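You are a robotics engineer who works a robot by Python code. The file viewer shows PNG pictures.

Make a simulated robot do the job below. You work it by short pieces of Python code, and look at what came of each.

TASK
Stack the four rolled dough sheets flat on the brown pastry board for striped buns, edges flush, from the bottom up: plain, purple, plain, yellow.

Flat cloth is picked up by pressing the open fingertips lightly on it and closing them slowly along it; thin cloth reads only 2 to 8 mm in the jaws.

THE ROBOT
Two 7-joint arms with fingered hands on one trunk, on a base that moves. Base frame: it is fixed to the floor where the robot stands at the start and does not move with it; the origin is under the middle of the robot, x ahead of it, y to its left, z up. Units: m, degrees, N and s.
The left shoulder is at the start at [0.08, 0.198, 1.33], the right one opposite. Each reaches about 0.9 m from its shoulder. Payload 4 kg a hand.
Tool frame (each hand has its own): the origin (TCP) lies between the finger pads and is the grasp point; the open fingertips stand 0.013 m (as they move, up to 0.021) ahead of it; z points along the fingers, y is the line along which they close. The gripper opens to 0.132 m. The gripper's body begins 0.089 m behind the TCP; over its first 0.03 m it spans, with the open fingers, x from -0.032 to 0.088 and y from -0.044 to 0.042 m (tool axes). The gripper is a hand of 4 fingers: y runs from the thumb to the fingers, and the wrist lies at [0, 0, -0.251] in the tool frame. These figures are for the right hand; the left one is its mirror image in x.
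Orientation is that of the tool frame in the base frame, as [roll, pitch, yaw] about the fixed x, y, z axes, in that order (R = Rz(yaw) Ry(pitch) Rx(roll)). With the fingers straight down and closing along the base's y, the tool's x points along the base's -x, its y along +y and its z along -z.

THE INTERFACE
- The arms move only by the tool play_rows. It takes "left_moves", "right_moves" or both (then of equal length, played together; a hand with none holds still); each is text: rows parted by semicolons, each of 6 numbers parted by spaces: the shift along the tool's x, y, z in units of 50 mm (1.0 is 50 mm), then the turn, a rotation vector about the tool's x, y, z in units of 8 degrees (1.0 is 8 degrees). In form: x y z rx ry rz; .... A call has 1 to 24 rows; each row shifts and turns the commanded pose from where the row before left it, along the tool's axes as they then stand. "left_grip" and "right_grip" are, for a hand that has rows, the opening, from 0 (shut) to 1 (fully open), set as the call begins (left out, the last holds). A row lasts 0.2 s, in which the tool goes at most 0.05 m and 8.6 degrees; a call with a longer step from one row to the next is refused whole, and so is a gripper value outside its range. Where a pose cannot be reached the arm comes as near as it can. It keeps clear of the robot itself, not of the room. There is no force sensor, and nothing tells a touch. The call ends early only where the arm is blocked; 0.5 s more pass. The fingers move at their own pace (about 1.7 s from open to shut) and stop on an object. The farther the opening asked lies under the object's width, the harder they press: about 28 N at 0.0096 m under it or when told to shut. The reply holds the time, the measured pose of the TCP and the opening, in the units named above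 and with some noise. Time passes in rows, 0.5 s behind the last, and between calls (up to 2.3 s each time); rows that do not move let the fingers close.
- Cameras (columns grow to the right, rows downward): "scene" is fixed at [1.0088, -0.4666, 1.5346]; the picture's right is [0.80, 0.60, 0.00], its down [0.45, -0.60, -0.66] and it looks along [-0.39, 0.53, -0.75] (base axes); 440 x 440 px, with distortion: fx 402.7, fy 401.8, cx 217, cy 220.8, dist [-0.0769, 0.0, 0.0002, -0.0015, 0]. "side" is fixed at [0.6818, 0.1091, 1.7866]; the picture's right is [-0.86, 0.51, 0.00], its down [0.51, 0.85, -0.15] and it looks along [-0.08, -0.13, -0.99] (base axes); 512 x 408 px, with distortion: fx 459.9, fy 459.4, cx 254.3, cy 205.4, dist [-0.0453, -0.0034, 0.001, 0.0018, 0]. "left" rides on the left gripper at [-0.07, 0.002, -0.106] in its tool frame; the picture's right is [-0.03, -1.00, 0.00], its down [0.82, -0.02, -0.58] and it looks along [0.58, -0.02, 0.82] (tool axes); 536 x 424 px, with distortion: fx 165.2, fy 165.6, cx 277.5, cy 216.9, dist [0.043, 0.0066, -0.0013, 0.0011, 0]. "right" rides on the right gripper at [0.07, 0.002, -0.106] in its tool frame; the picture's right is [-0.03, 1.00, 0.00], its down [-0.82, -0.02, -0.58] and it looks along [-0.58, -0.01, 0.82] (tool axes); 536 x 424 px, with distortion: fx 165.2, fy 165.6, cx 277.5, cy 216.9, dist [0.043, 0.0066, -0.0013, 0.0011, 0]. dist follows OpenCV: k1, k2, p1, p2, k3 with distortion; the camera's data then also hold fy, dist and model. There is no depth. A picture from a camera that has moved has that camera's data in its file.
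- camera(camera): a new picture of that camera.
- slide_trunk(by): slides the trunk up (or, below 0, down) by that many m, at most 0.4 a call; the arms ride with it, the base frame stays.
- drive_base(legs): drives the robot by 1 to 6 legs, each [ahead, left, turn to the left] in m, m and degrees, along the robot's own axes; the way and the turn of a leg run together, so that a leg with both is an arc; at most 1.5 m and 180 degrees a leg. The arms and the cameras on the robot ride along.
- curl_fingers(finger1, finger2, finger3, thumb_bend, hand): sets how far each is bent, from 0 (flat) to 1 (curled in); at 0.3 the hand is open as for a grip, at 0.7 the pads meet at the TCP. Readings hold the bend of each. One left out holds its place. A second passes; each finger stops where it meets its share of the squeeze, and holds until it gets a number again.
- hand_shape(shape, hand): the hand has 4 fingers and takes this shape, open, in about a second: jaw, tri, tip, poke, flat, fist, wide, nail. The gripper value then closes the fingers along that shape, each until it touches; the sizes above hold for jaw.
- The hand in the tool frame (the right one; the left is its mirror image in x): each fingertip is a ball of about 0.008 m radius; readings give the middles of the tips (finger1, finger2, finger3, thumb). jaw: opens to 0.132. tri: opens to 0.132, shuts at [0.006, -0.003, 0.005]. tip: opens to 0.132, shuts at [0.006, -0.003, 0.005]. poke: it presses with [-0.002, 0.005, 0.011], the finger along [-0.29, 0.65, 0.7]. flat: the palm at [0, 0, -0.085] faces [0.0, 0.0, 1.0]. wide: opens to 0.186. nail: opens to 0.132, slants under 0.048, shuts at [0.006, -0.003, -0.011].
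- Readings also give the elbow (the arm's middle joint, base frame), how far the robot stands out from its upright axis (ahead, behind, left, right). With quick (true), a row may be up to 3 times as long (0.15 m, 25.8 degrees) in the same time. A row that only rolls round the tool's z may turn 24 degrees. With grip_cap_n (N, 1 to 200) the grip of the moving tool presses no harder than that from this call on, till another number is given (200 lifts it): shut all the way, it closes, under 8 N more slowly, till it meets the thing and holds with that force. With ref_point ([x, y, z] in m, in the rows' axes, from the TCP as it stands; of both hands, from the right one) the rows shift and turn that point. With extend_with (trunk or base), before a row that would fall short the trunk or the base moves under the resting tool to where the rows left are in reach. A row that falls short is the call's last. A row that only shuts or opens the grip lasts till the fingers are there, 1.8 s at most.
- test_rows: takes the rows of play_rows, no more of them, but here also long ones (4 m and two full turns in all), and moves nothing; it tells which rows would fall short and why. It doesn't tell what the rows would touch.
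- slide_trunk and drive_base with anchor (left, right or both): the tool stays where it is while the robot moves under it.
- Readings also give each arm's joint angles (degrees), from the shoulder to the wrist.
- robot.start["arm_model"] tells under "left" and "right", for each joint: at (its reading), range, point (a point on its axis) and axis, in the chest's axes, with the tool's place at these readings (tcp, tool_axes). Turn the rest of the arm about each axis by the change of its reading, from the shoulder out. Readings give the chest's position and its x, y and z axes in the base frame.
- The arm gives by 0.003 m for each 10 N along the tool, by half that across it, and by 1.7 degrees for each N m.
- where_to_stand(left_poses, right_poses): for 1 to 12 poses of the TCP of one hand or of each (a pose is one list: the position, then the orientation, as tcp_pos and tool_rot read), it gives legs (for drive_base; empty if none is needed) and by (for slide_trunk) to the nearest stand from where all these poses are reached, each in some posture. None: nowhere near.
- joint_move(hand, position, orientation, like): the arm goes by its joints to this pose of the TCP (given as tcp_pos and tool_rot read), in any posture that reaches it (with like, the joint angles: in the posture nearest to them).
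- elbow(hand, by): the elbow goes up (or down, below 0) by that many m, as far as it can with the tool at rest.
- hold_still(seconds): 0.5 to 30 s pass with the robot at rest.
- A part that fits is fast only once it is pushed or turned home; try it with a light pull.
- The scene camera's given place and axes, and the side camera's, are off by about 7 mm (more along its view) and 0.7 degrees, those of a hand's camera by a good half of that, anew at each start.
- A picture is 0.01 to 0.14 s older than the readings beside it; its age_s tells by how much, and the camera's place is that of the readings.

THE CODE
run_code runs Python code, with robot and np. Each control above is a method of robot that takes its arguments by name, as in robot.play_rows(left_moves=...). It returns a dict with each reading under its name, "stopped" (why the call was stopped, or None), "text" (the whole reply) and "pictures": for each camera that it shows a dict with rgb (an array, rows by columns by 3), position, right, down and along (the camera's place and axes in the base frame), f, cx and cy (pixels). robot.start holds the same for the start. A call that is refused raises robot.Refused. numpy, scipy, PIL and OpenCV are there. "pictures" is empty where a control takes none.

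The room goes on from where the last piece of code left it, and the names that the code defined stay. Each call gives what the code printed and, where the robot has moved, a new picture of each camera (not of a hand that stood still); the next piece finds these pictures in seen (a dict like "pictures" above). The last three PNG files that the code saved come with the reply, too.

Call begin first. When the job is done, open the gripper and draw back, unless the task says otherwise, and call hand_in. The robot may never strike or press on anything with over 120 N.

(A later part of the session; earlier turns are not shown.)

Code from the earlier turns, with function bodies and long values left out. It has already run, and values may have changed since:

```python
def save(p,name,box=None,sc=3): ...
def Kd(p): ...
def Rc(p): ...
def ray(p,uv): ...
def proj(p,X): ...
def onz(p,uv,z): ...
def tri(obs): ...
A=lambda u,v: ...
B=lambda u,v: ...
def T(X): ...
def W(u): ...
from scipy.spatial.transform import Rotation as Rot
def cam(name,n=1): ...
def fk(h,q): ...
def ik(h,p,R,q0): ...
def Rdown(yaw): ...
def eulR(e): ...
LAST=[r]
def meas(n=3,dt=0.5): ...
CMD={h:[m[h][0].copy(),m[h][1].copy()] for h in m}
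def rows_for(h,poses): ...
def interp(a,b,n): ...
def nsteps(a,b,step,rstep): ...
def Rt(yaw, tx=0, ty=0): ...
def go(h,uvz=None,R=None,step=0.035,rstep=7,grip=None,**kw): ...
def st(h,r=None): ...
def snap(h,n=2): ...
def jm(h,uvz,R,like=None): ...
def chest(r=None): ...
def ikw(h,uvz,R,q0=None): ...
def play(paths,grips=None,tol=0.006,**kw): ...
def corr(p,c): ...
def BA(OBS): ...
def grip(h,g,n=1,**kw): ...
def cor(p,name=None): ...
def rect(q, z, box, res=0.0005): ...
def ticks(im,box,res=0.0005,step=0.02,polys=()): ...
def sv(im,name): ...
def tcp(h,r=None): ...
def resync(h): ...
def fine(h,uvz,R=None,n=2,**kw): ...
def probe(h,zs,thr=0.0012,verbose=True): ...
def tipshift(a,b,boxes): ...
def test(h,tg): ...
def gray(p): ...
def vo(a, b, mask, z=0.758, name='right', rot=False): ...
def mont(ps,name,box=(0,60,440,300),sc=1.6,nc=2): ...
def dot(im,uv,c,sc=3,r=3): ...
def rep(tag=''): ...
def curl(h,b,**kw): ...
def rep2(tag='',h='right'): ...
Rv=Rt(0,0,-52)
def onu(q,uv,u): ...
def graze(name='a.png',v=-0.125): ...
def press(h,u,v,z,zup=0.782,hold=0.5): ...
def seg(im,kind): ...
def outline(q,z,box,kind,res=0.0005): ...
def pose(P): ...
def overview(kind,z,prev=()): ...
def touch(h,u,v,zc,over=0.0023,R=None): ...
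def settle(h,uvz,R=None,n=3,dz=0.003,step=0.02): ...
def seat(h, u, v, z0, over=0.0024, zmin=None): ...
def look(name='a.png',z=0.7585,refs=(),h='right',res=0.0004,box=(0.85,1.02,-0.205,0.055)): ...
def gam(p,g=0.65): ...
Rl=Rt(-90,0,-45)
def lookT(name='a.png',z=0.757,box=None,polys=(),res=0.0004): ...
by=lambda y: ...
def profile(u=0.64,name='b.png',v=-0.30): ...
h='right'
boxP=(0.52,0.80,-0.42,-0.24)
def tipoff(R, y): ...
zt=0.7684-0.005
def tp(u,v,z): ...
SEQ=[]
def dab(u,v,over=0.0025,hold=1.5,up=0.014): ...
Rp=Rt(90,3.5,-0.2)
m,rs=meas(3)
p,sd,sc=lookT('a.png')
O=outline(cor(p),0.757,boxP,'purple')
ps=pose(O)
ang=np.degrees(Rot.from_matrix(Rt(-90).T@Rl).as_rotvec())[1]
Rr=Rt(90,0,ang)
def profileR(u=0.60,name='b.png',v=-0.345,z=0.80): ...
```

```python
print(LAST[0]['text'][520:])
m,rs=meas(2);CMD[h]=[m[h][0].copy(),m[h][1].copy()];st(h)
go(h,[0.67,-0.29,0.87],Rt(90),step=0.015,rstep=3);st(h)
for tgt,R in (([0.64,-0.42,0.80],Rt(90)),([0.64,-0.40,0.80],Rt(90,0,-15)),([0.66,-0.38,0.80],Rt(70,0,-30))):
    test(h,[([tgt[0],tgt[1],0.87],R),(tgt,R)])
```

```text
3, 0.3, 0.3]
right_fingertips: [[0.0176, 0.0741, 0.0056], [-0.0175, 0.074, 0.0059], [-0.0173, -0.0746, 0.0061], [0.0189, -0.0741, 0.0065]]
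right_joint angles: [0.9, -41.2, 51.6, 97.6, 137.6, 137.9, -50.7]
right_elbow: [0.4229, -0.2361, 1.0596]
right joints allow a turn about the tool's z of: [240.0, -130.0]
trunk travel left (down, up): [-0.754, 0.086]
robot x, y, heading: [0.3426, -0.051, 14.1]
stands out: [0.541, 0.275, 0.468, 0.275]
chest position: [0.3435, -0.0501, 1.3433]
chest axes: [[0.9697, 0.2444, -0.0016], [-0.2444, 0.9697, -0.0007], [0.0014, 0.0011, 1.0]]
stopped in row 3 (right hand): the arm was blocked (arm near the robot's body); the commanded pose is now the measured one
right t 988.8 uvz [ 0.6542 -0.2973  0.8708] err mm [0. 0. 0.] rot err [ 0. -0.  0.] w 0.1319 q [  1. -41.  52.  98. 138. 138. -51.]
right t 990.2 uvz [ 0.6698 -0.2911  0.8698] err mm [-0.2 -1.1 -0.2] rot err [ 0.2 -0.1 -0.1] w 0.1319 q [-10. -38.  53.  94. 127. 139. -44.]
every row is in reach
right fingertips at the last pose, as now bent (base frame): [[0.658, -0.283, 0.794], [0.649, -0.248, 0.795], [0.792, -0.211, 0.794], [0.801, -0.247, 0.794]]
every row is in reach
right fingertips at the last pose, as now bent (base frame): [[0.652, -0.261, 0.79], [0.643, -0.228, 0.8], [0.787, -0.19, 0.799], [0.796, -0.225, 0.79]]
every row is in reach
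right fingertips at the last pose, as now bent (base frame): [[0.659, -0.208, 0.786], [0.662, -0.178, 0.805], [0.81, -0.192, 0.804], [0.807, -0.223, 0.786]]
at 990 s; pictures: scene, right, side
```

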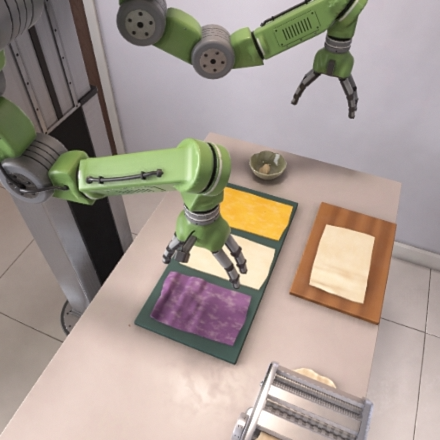

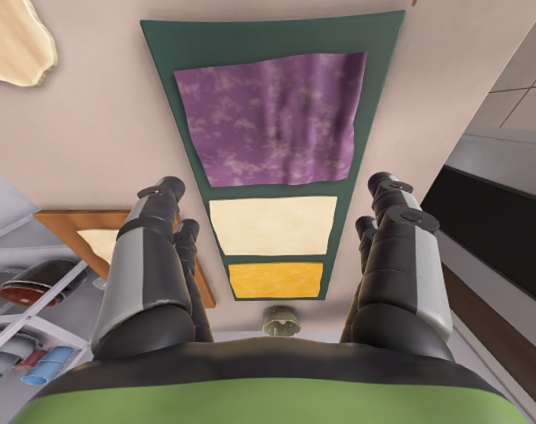

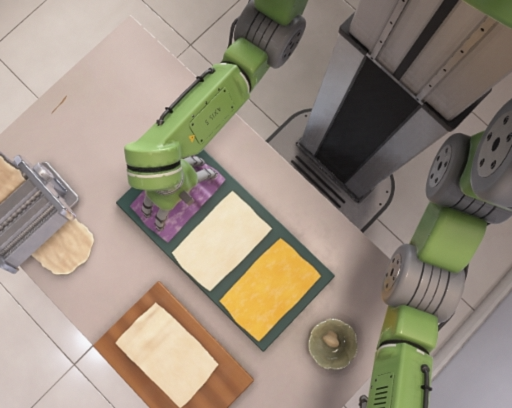

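```python
go(h,[0.66,-0.41,0.86],Rt(90),step=0.015);go(h,[0.63,-0.41,0.80],Rt(90),step=0.012);st(h)
go(h,[0.62,-0.41,0.787],Rt(90,0,-18),step=0.006,rstep=2);st(h)
P=snap(h,5);pp=gam(P);pp['rgb']=pp['rgb'][::-1,::-1];save(pp,'b.png',(130,150,380,300),5.5)
go(h,[0.65,-0.40,0.84],Rt(90),step=0.012,rstep=3)
```

```text
right t 994.5 uvz [ 0.628  -0.4105  0.7992] err mm [-2.  -0.5 -0.8] rot err [ 0.2 -0.2 -0.1] w 0.1319 q [ 18. -39.  41.  97. 138. 123. -61.]
right t 996.7 uvz [ 0.62   -0.411   0.7872] err mm [ 0.  -1.   0.2] rot err [ 0.3 -0.  -0.1] w 0.1319 q [ 34. -35.  42.  87. 147. 132. -81.]
at 999 s; pictures: scene, right, side, b.png
```

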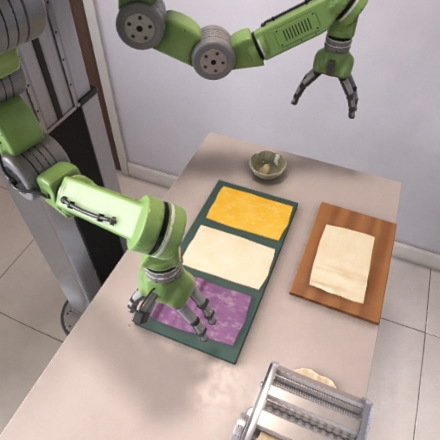

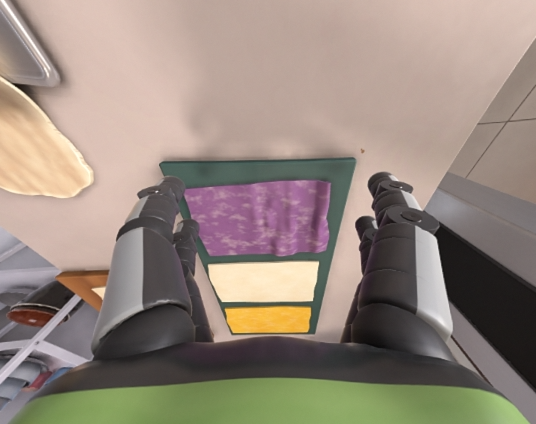

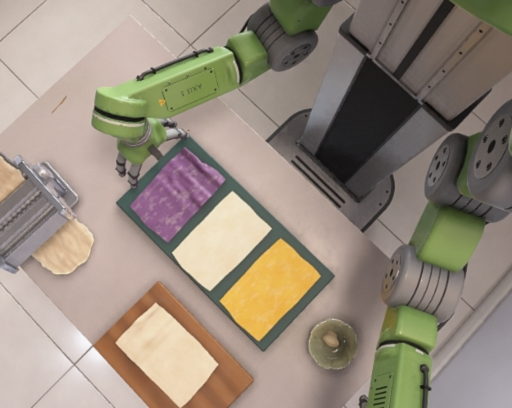

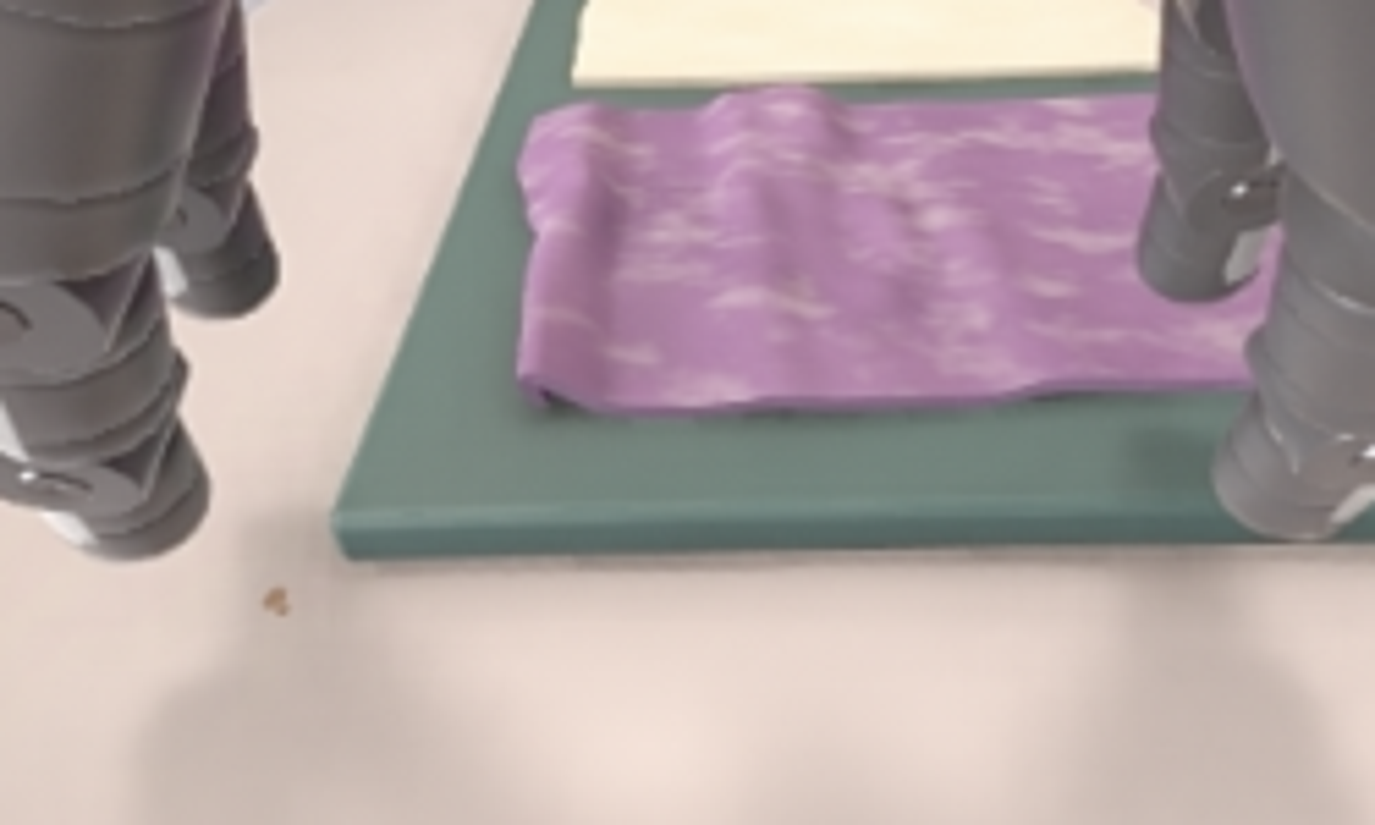

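```python
SEQ=[];SD=[];SS=[]
vv=-0.33
go(h,[0.68,vv,0.80],Rt(90,0,-0.2),grip=0.6,step=0.02)
curl(h,by(0.045))
print(settle(h,[0.68,vv,0.781]))
z=seat(h,0.68,vv,0.769,over=0.003,zmin=0.7652);z=max(z,0.7648)
go(h,[0.626,vv,z],step=0.002);rep2('out');SD.append(cam('scene',3));SS.append(cam('side',3))
for u in [0.645,0.653,0.659]:
    go(h,[u,vv,z],step=0.0015);rep2('back');SD.append(cam('scene',3));SS.append(cam('side',3))
mont([gam(p) for p in SD],'b.png',(115,245,205,345),3.8,4)
mont([gam(p) for p in SEQ],'a.png',(330,60,536,260),1.7,4)
```

```text
[-0.14 -0.41  0.67  0.03  0.3   0.1 ]
  cmd 0.7690 meas 0.7695
  cmd 0.7680 meas 0.7692
  cmd 0.7670 meas 0.7690
  cmd 0.7660 meas 0.7688
out 1015.3 w 0.0754 [ 0.6285 -0.3283  0.7679] [0.0053 0.0043 0.0056 0.0054] [ 0.0437  0.0444 -0.0477 -0.0462] [0.48, 0.48, 0.46, 0.46]
back 1018.4 w 0.0792 [ 0.6445 -0.3292  0.7675] [0.0056 0.0051 0.0046 0.0048] [ 0.0493  0.0483 -0.043  -0.0452] [0.45, 0.46, 0.49, 0.47]
back 1020.0 w 0.0792 [ 0.6519 -0.329   0.768 ] [0.0056 0.0051 0.0046 0.0048] [ 0.0493  0.0483 -0.043  -0.0452] [0.45, 0.46, 0.49, 0.47]
back 1021.0 w 0.0793 [ 0.6586 -0.3292  0.7677] [0.0056 0.0051 0.0046 0.0048] [ 0.0493  0.0483 -0.043  -0.0452] [0.45, 0.46, 0.49, 0.47]
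at 1021 s; pictures: scene, right, side, b.png, a.png
```

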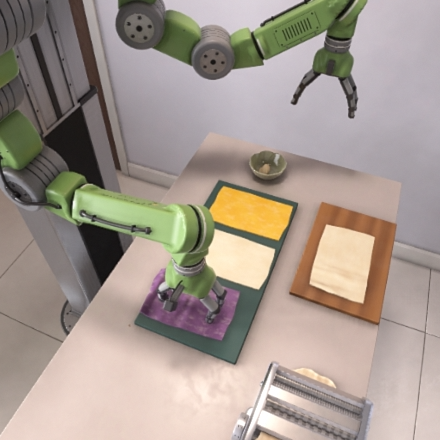

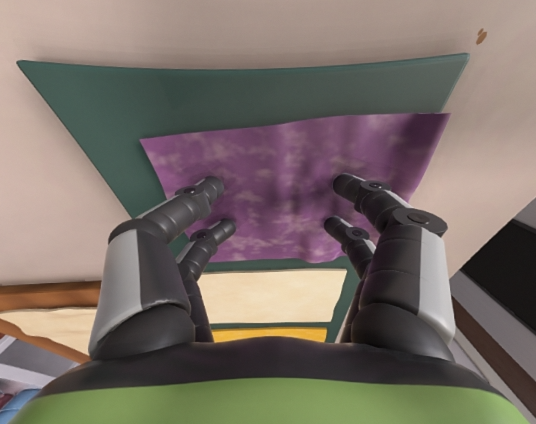

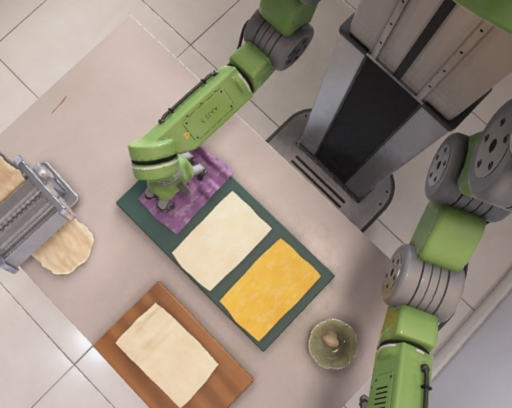

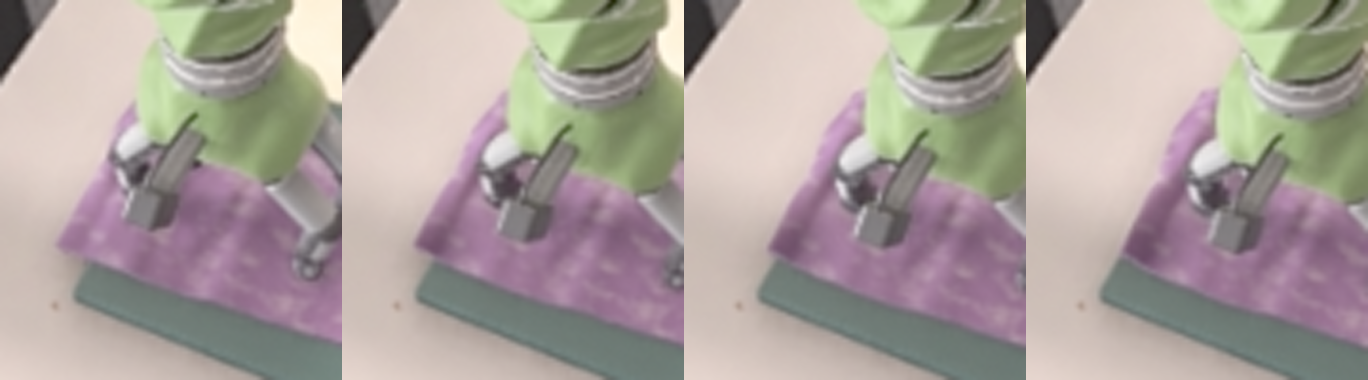

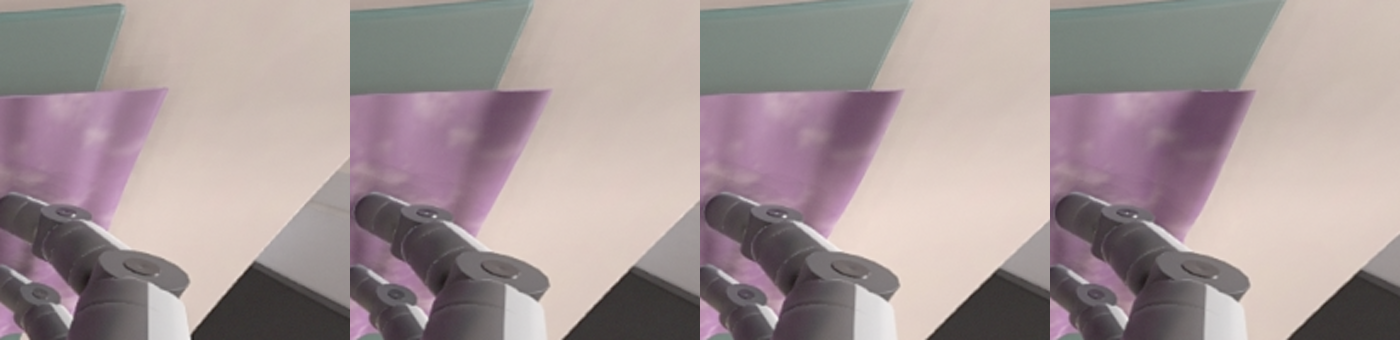

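```python
go(h,[0.657,vv,0.78],step=0.003);go(h,[0.65,-0.37,0.81],Rt(90),grip=1.0,step=0.012)
def viewR(name='b.png',u=0.60):
    go(h,[0.63,-0.41,0.80],Rt(90),step=0.012,grip=1.0)
    go(h,[u,-0.41,0.787],Rt(90,0,-18),step=0.006,rstep=2)
    P=snap(h,5);pp=gam(P);pp['rgb']=pp['rgb'][::-1,::-1];save(pp,name,(130,150,380,300),5.5)
    go(h,[0.63,-0.39,0.81],Rt(90),step=0.012,rstep=3);return P
P=viewR()
```

```text
at 1030 s; pictures: scene, right, side, b.png
```

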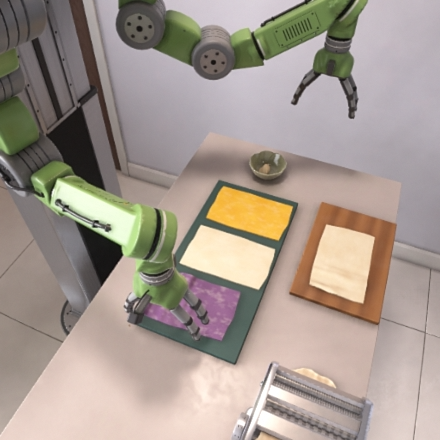

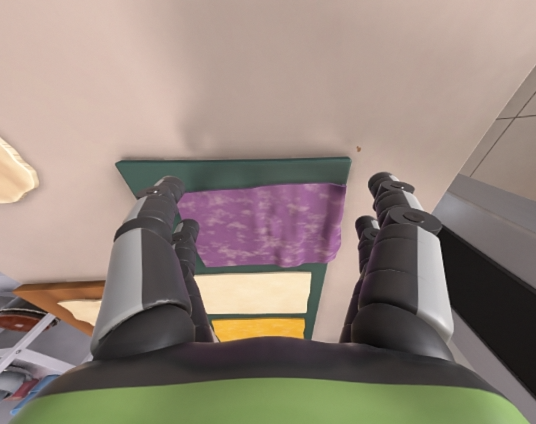

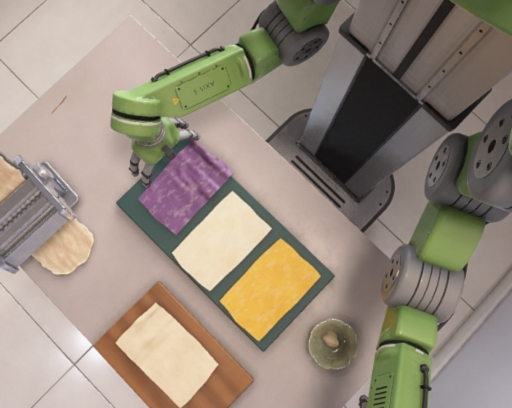

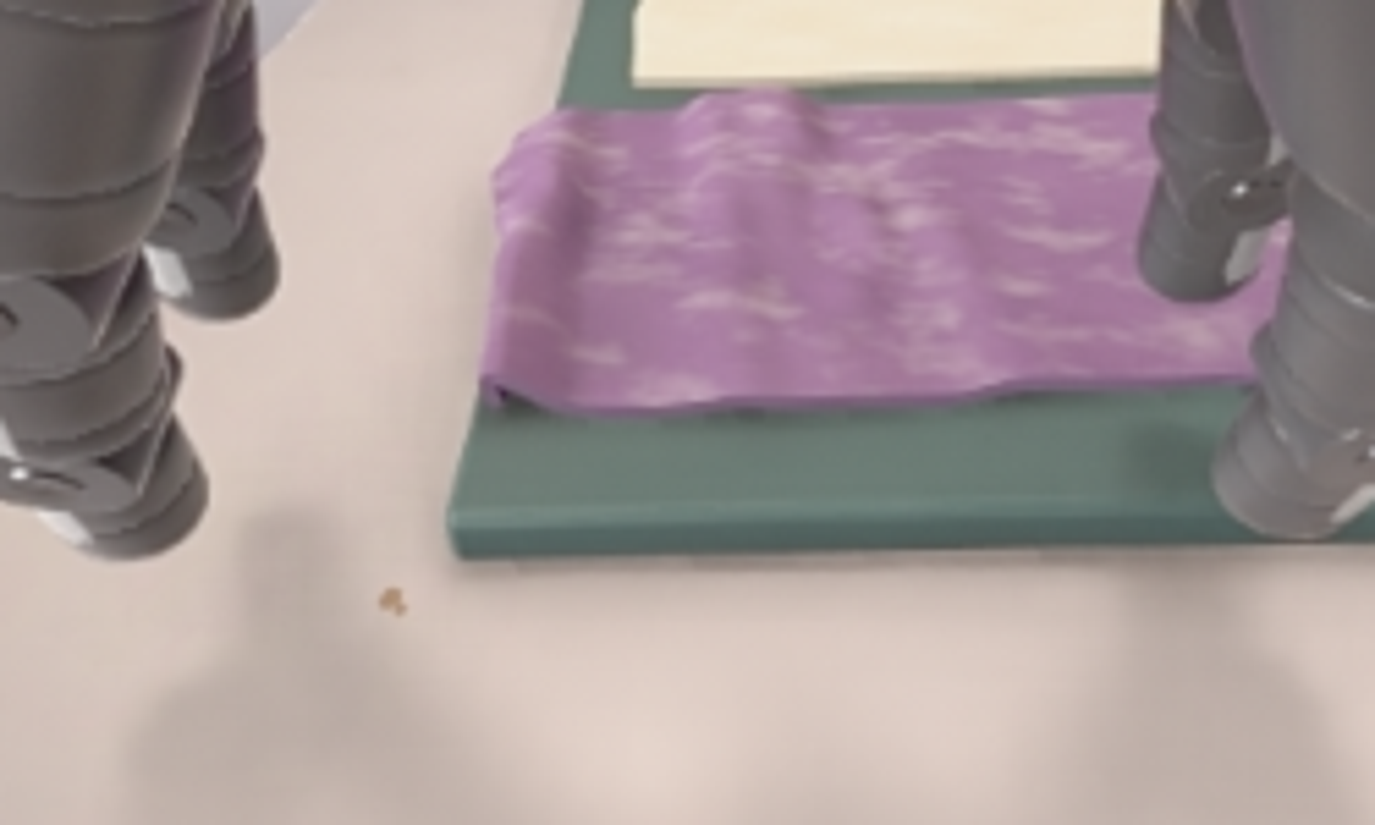

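```python
SEQ=[]
go(h,[0.655,-0.335,0.80],Rt(90,0,-0.2),grip=0.6,step=0.015)
curl(h,by(0.045))
print(settle(h,[0.655,-0.335,0.781]))
z=seat(h,0.655,-0.335,0.768,over=0.003,zmin=0.7652);rep2('seat')
go(h,[0.6435,-0.335,z],step=0.0015);rep2('out')
go(h,[0.646,-0.335,0.781],step=0.003)
test(h,[([0.609,-0.356,0.781],Rt(90,0,-0.2)),([0.609,-0.356,0.764],Rt(90,0,-0.2))])
P=viewR()
```

```text
[ 0.69  0.61 -0.1   0.33 -0.2  -0.07]
  cmd 0.7680 meas 0.7683
  cmd 0.7670 meas 0.7680
  cmd 0.7660 meas 0.7678
  cmd 0.7650 meas 0.7679
seat 1040.2 w 0.0775 [ 0.6566 -0.3358  0.7679] [0.0052 0.0056 0.0052 0.0054] [ 0.0474  0.0472 -0.0459 -0.0458] [0.46, 0.47, 0.47, 0.47]
out 1042.2 w 0.0748 [ 0.6462 -0.334   0.768 ] [0.0048 0.0056 0.0051 0.0054] [ 0.0438  0.0446 -0.0478 -0.0458] [0.49, 0.48, 0.46, 0.47]
every row is in reach
right fingertips at the last pose, as now bent (base frame): [[0.639, -0.222, 0.759], [0.63, -0.187, 0.76], [0.72, -0.163, 0.759], [0.728, -0.199, 0.759]]
at 1050 s; pictures: scene, side, b.png
```

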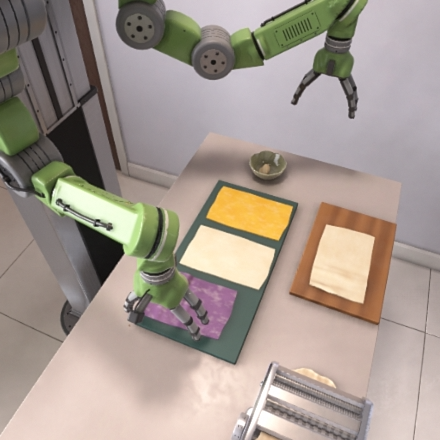

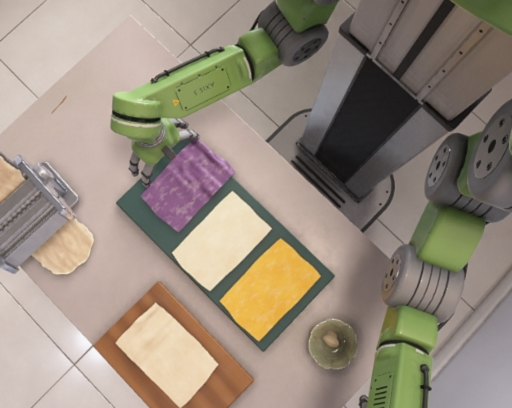

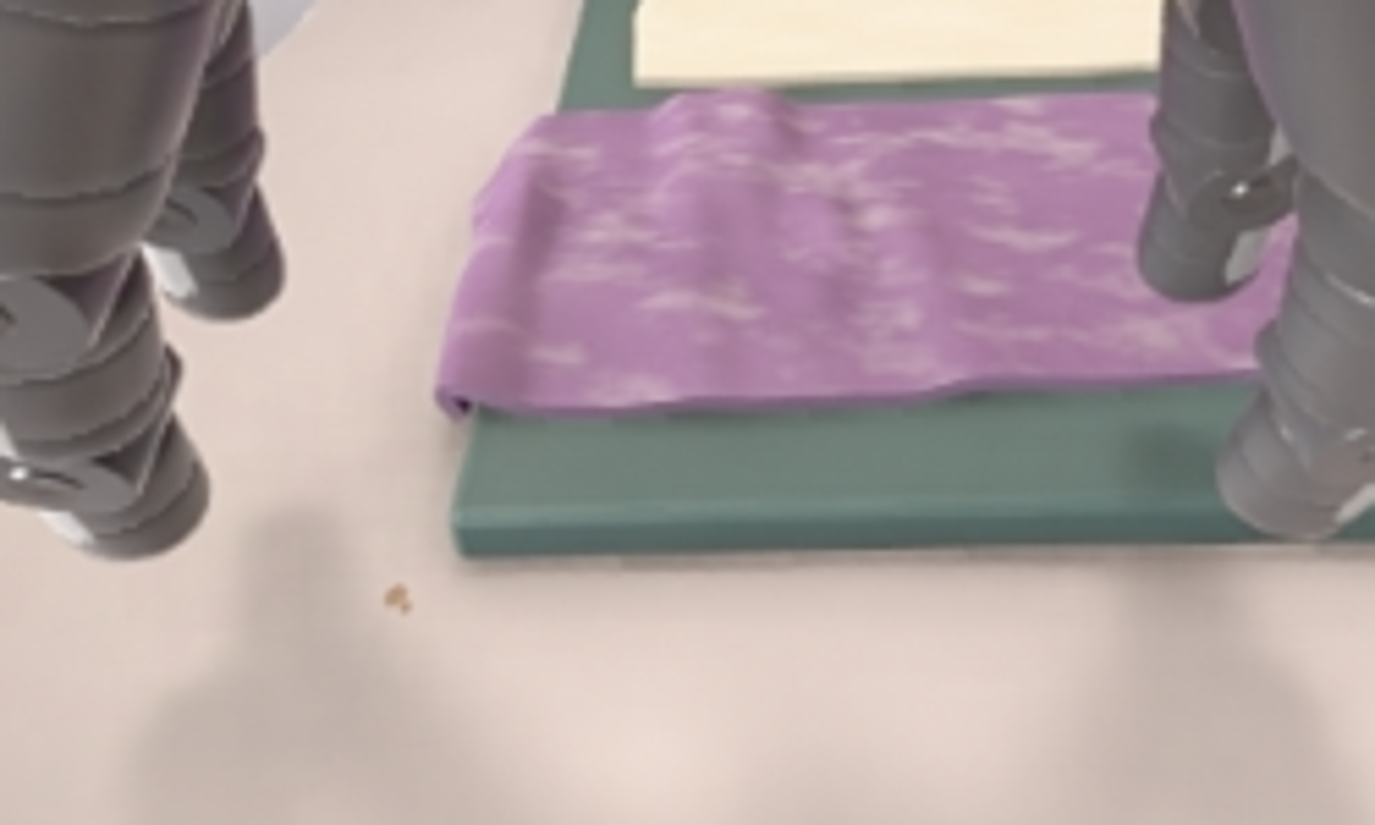

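```python
SEQ=[]
vv=-0.355
go(h,[0.612,vv,0.795],Rt(90,0.3,-0.2),grip=0.6,step=0.012)
curl(h,by(0.045))
print(settle(h,[0.6075,vv,0.781]))
z=seat(h,0.6075,vv,0.770,over=0.003,zmin=0.7652);rep2('seat')
for u in [0.616,0.622,0.628,0.634,0.642]:
    go(h,[u,vv,z],step=0.0015);rep2('drag')
mont([gam(p) for p in SEQ],'a.png',(260,100,440,280),2.5,3)
go(h,[0.640,vv,0.781],step=0.003)
P=viewR()
```

```text
STOPPED stopped in row 3 (right hand): the arm was blocked (arm near the robot's body); the commanded pose is now the measured one t: 1051.6
left_tcp_pos: [0.6933, 0.4217, 0.9499]
left_tool_rot: [180.0, 0.2, -75.5]
left_grip_width: 0.1318
left_shape: jaw
left_bend: [0.3, 0.3, 0.3, 0.3]
left_fingertips: [[-0.0182, 0.0734, 0.0052], [0.0172, 0.0742, 0.0049], [0.0179, -0.074, 0.005], [-0.0181, -0.0736, 0.0052]]
left_joint angles: [
Traceback (most recent call last):
  File "code114", line 3, in <module>
    go(h,[0.612,vv,0.795],Rt(90,0.3,-0.2),grip=0.6,step=0.012)
    ~~^^^^^^^^^^^^^^^^^^^^^^^^^^^^^^^^^^^^^^^^^^^^^^^^^^^^^^^^
  File "code7", line 43, in go
    return play({h:interp(CMD[h],tgt,nsteps(CMD[h],tgt,step,rstep))},{h:grip},**kw)
  File "code10", line 9, in play
    r=_play({h:p[i:i+24] for h,p in paths.items()},grips if i==0 else None,**kw)
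  File "code7", line 36, in play
    print('STOPPED',r['stopped'],r['text'][:300]); raise RuntimeError('stopped')
                                                   ^^^^^^^^^^^^^^^^^^^^^^^^^^^^^
RuntimeError: stopped
at 1052 s; pictures: scene, right, side
```

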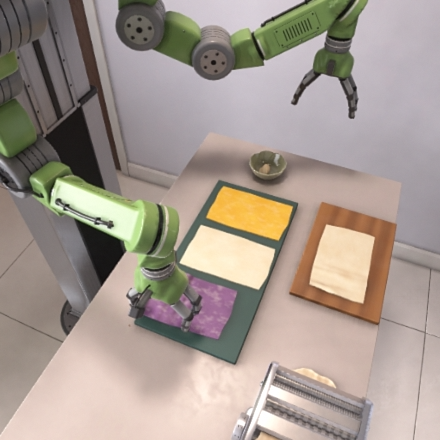

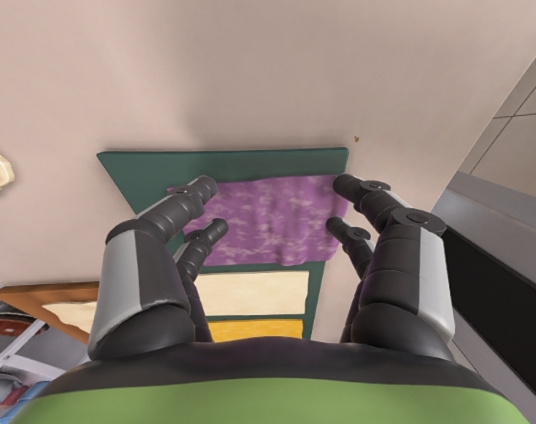

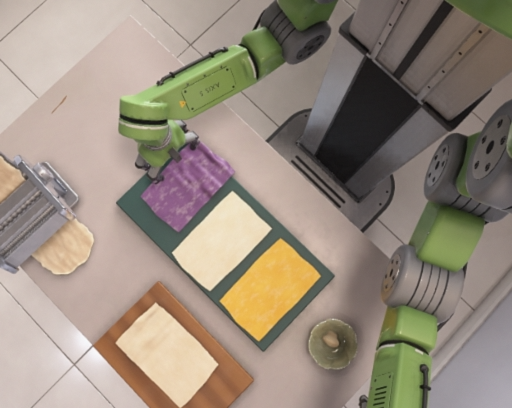

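```python
print(LAST[0]['right_elbow'],LAST[0]['chest position'] if 'chest position' in LAST[0] else list(LAST[0].keys()))
m,rs=meas(2);CMD[h]=[m[h][0].copy(),m[h][1].copy()];st(h)
r=robot.elbow(hand='right',by=0.04);LAST[0]=r;print(r['text'][380:])
m,rs=meas(2);CMD[h]=[m[h][0].copy(),m[h][1].copy()];st(h)
```

```text
[0.3947, -0.2274, 1.0349] [0.3443, -0.0506, 1.3319]
right t 1052.8 uvz [ 0.6256 -0.3797  0.805 ] err mm [-0.1 -0.   0. ] rot err [ 0. -0.  0.] w 0.0779 q [ 11. -40.  39. 102. 135. 126. -56.]
]
right_tcp_pos: [0.7008, -0.211, 0.805]
right_tool_rot: [180.0, -0.2, -75.6]
right_grip_width: 0.0779
right_shape: jaw
right_bend: [0.46, 0.46, 0.46, 0.47]
right_fingertips: [[0.0181, 0.0463, 0.0048], [-0.0182, 0.0471, 0.0051], [-0.0189, -0.047, 0.0056], [0.0189, -0.0486, 0.0051]]
right_joint angles: [11.0, -39.6, 38.6, 101.8, 135.4, 125.9, -55.6]
right_elbow: [0.3947, -0.2274, 1.0349]
right hand out of reach, approached as far as the arm can: row 1
trunk travel left (down, up): [-0.742, 0.098]
robot x, y, heading: [0.3426, -0.051, 14.1]
stands out: [0.54, 0.275, 0.468, 0.336]
chest position: [0.3439, -0.0506, 1.3319]
chest axes: [[0.9697, 0.2444, -0.0012], [-0.2444, 0.9697, -0.0004], [0.0011, 0.0007, 1.0]]
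right t 1054.3 uvz [ 0.6256 -0.3797  0.805 ] err mm [0. 0. 0.] rot err [ 0. -0.  0.] w 0.0779 q [ 11. -40.  39. 102. 135. 126. -56.]
at 1054 s; pictures: scene, right, side
```

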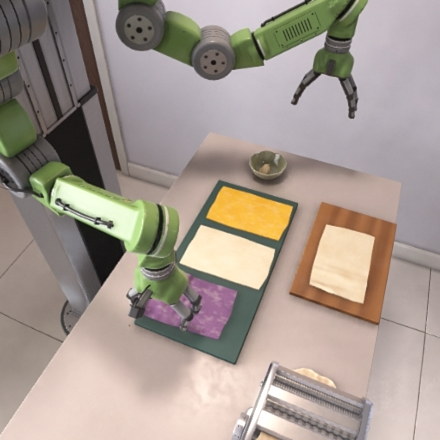

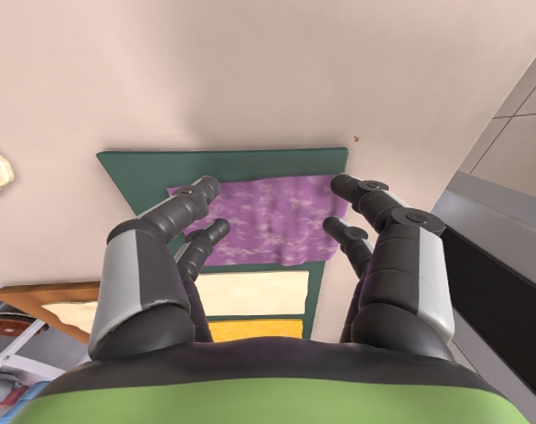

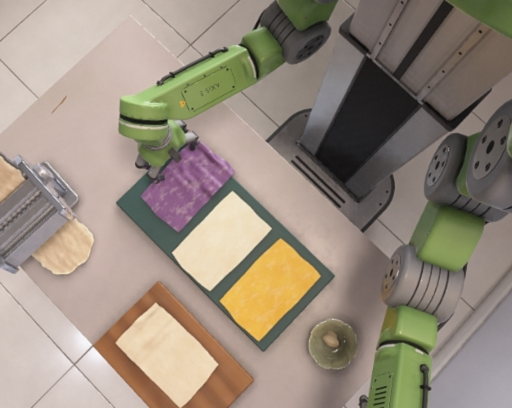

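```python
def sync():
    m,rs=meas(3)
    for k in ('left','right'): CMD[k]=[m[k][0].copy(),m[k][1].copy()]
    print('chest',T(LAST[0]['chest position']),'elbow',T(LAST[0]['right_elbow']));st('right')
go(h,[0.645,-0.38,0.815],step=0.005)
r=robot.drive_base(legs=[[-0.07,0,0]],anchor='right');print(r['stopped'],r['text'][-200:]);sync()
SEQ=[]
vv=-0.355
go(h,[0.612,vv,0.795],Rt(90,0.3,-0.2),grip=0.6,step=0.008)
curl(h,by(0.045))
print(settle(h,[0.6075,vv,0.781]))
z=seat(h,0.6075,vv,0.770,over=0.003,zmin=0.7652);rep2('seat')
for u in [0.616,0.622,0.628,0.634,0.642]:
    go(h,[u,vv,z],step=0.0015);rep2('drag')
mont([gam(p) for p in SEQ],'a.png',(260,100,440,280),2.5,3)
go(h,[0.640,vv,0.781],step=0.003)
P=viewR()
```

```text
None ng: [0.2743, -0.0664, 14.4]
stands out: [0.541, 0.275, 0.468, 0.337]
chest position: [0.2763, -0.068, 1.3327]
chest axes: [[0.9694, 0.2453, -0.0024], [-0.2453, 0.9694, -0.0003], [0.0022, 0.0009, 1.0]]
chest [ 0.2509 -0.1343  1.3338] elbow [ 0.3431 -0.3355  1.0285]
right t 1059.3 uvz [ 0.6459 -0.3802  0.8154] err mm [ 0. -0. -0.] rot err [0. 0. 0.] w 0.0779 q [  8. -24.  40.  87. 132. 131. -56.]
[-0.05 -0.17  1.23 -0.13  0.2   0.13]
  cmd 0.7700 meas 0.7700
  cmd 0.7690 meas 0.7690
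  cmd 0.7680 meas 0.7686
  cmd 0.7670 meas 0.7685
  cmd 0.7660 meas 0.7686
  cmd 0.7650 meas 0.7685
seat 1070.9 w 0.0777 [ 0.608  -0.3548  0.7685] [0.0055 0.0048 0.0053 0.0057] [ 0.0476  0.0463 -0.046  -0.0463] [0.47, 0.47, 0.47, 0.47]
drag 1072.4 w 0.0788 [ 0.6152 -0.3542  0.7672] [0.0052 0.0049 0.0056 0.0044] [ 0.0494  0.0494 -0.0441 -0.0448] [0.45, 0.45, 0.48, 0.48]
drag 1073.5 w 0.0794 [ 0.6205 -0.3541  0.7681] [0.0045 0.0052 0.0056 0.005 ] [ 0.0512  0.0494 -0.0441 -0.0443] [0.45, 0.45, 0.48, 0.48]
drag 1074.6 w 0.0792 [ 0.6265 -0.355   0.7688] [0.0045 0.0052 0.0056 0.005 ] [ 0.0512  0.0494 -0.0441 -0.0443] [0.45, 0.45, 0.48, 0.48]
drag 1075.8 w 0.0792 [ 0.6317 -0.3543  0.7681] [0.0045 0.0052 0.0056 0.005 ] [ 0.0512  0.0494 -0.0441 -0.0443] [0.45, 0.45, 0.48, 0.48]
drag 1077.5 w 0.0788 [ 0.6422 -0.353   0.7684] [0.0045 0.005  0.0056 0.005 ] [ 0.0494  0.0488 -0.0441 -0.0443] [0.45, 0.45, 0.48, 0.48]
at 1085 s; pictures: scene, right, left, side, a.png, b.png
```

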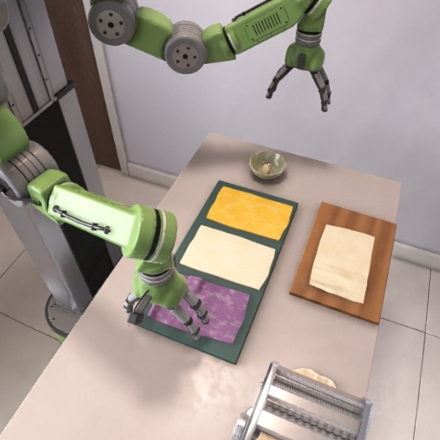

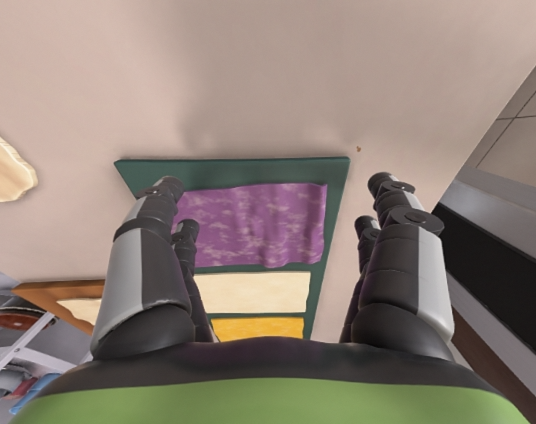

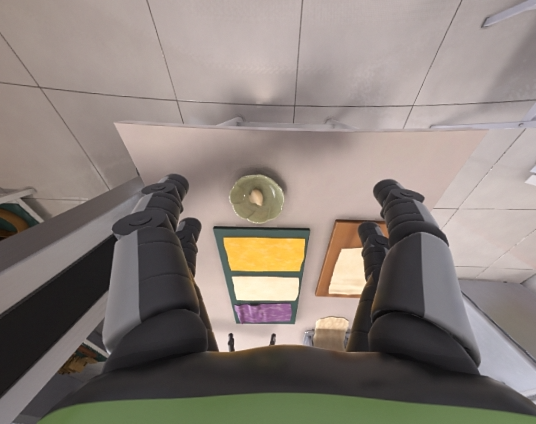

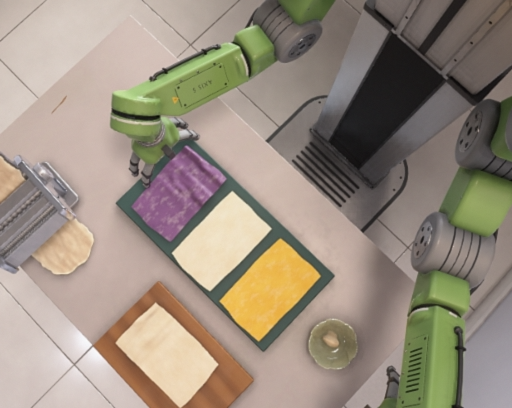

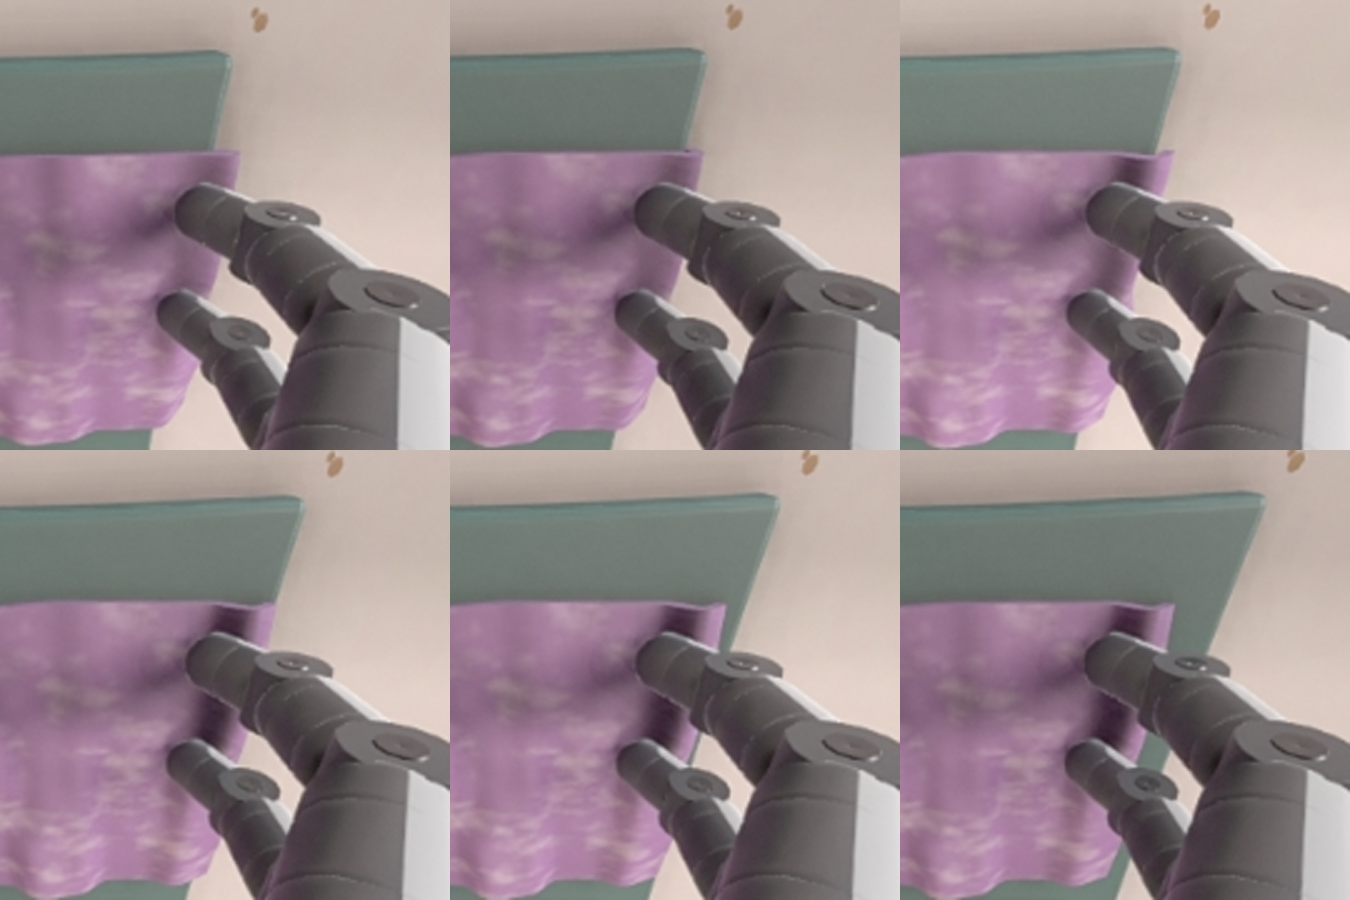

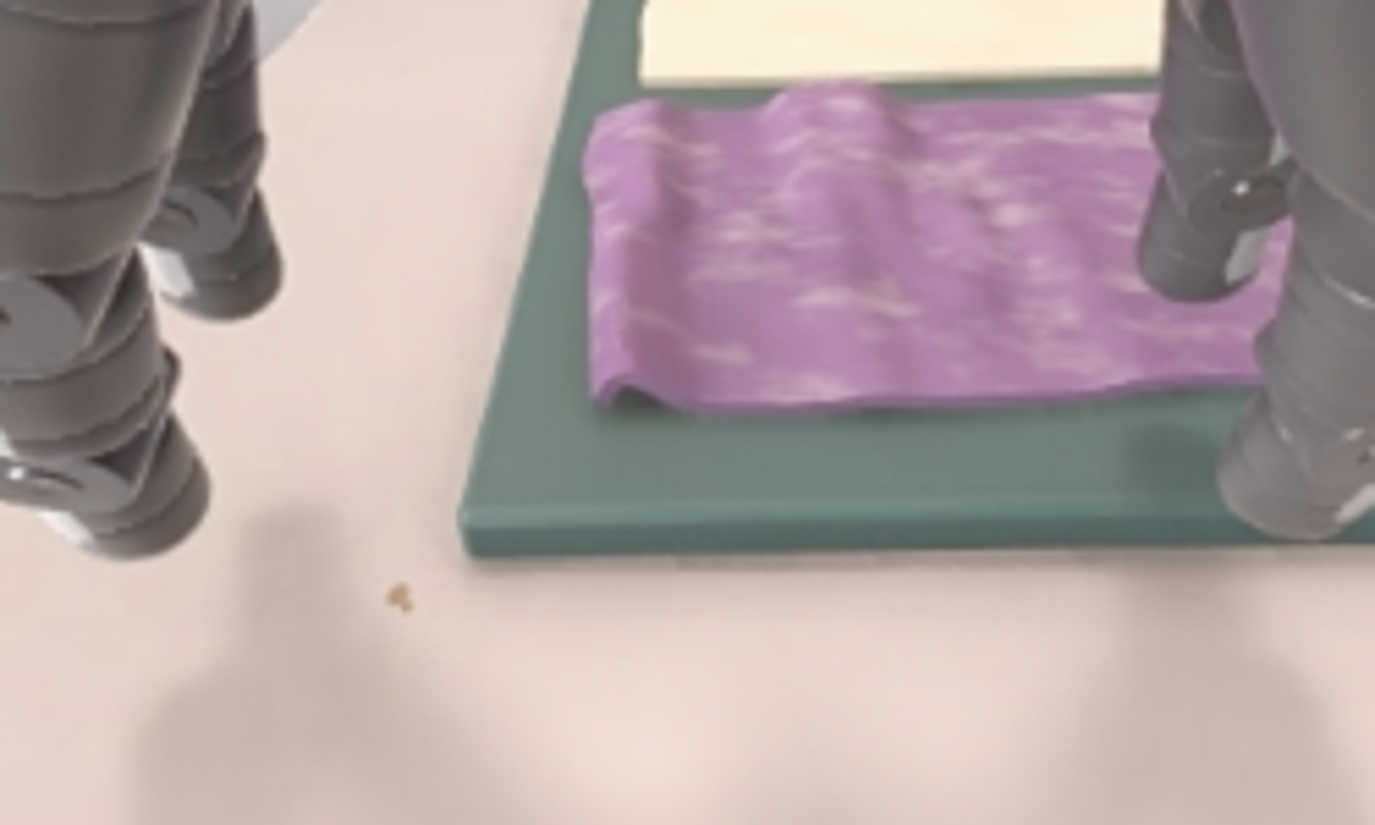

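```python
SEQ=[]
go(h,[0.63,-0.355,0.80],Rp,grip=0.47,step=0.012);curl(h,by(0.036))
print(settle(h,tp(0.581,-0.355,zt+0.014),Rp));rep2('above')
go(h,tp(0.5815,-0.355,zt+0.007),step=0.002);rep2('touch')
go(h,tp(0.5845,-0.355,zt+0.002),step=0.001);rep2('low')
go(h,tp(0.586,-0.355,zt-0.0025),step=0.0012);LAST[0]=robot.hold_still(seconds=2);rep2('down')
go(h,tp(0.586,-0.355,zt+0.014),step=0.003);rep2('up')
mont([gam(p) for p in SEQ],'a.png',(240,100,420,280),2.5,3)
P=viewR()
```

```text
[ 0.92  0.13  0.08 -0.1  -0.21 -0.18]
above 1090.2 w 0.057 [ 0.6155 -0.3541  0.7852] [0.0044 0.0057 0.0044 0.0046] [ 0.0363  0.0349 -0.0357 -0.0358] [0.53, 0.53, 0.53, 0.53]
touch 1091.4 w 0.057 [ 0.6168 -0.3552  0.7783] [0.0044 0.0057 0.0044 0.0046] [ 0.0363  0.0349 -0.0357 -0.0358] [0.53, 0.53, 0.53, 0.53]
low 1092.9 w 0.0572 [ 0.6183 -0.3547  0.7729] [0.0044 0.0057 0.0044 0.0046] [ 0.0363  0.0349 -0.0357 -0.0358] [0.53, 0.53, 0.53, 0.53]
down 1095.9 w 0.0573 [ 0.6197 -0.355   0.7692] [0.0048 0.0057 0.0044 0.0046] [ 0.0365  0.0349 -0.0357 -0.0358] [0.53, 0.53, 0.53, 0.53]
up 1097.3 w 0.0573 [ 0.6203 -0.354   0.7847] [0.0048 0.0057 0.0044 0.0046] [ 0.0365  0.0349 -0.0357 -0.0358] [0.53, 0.53, 0.53, 0.53]
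at 1104 s; pictures: scene, side, a.png, b.png
```

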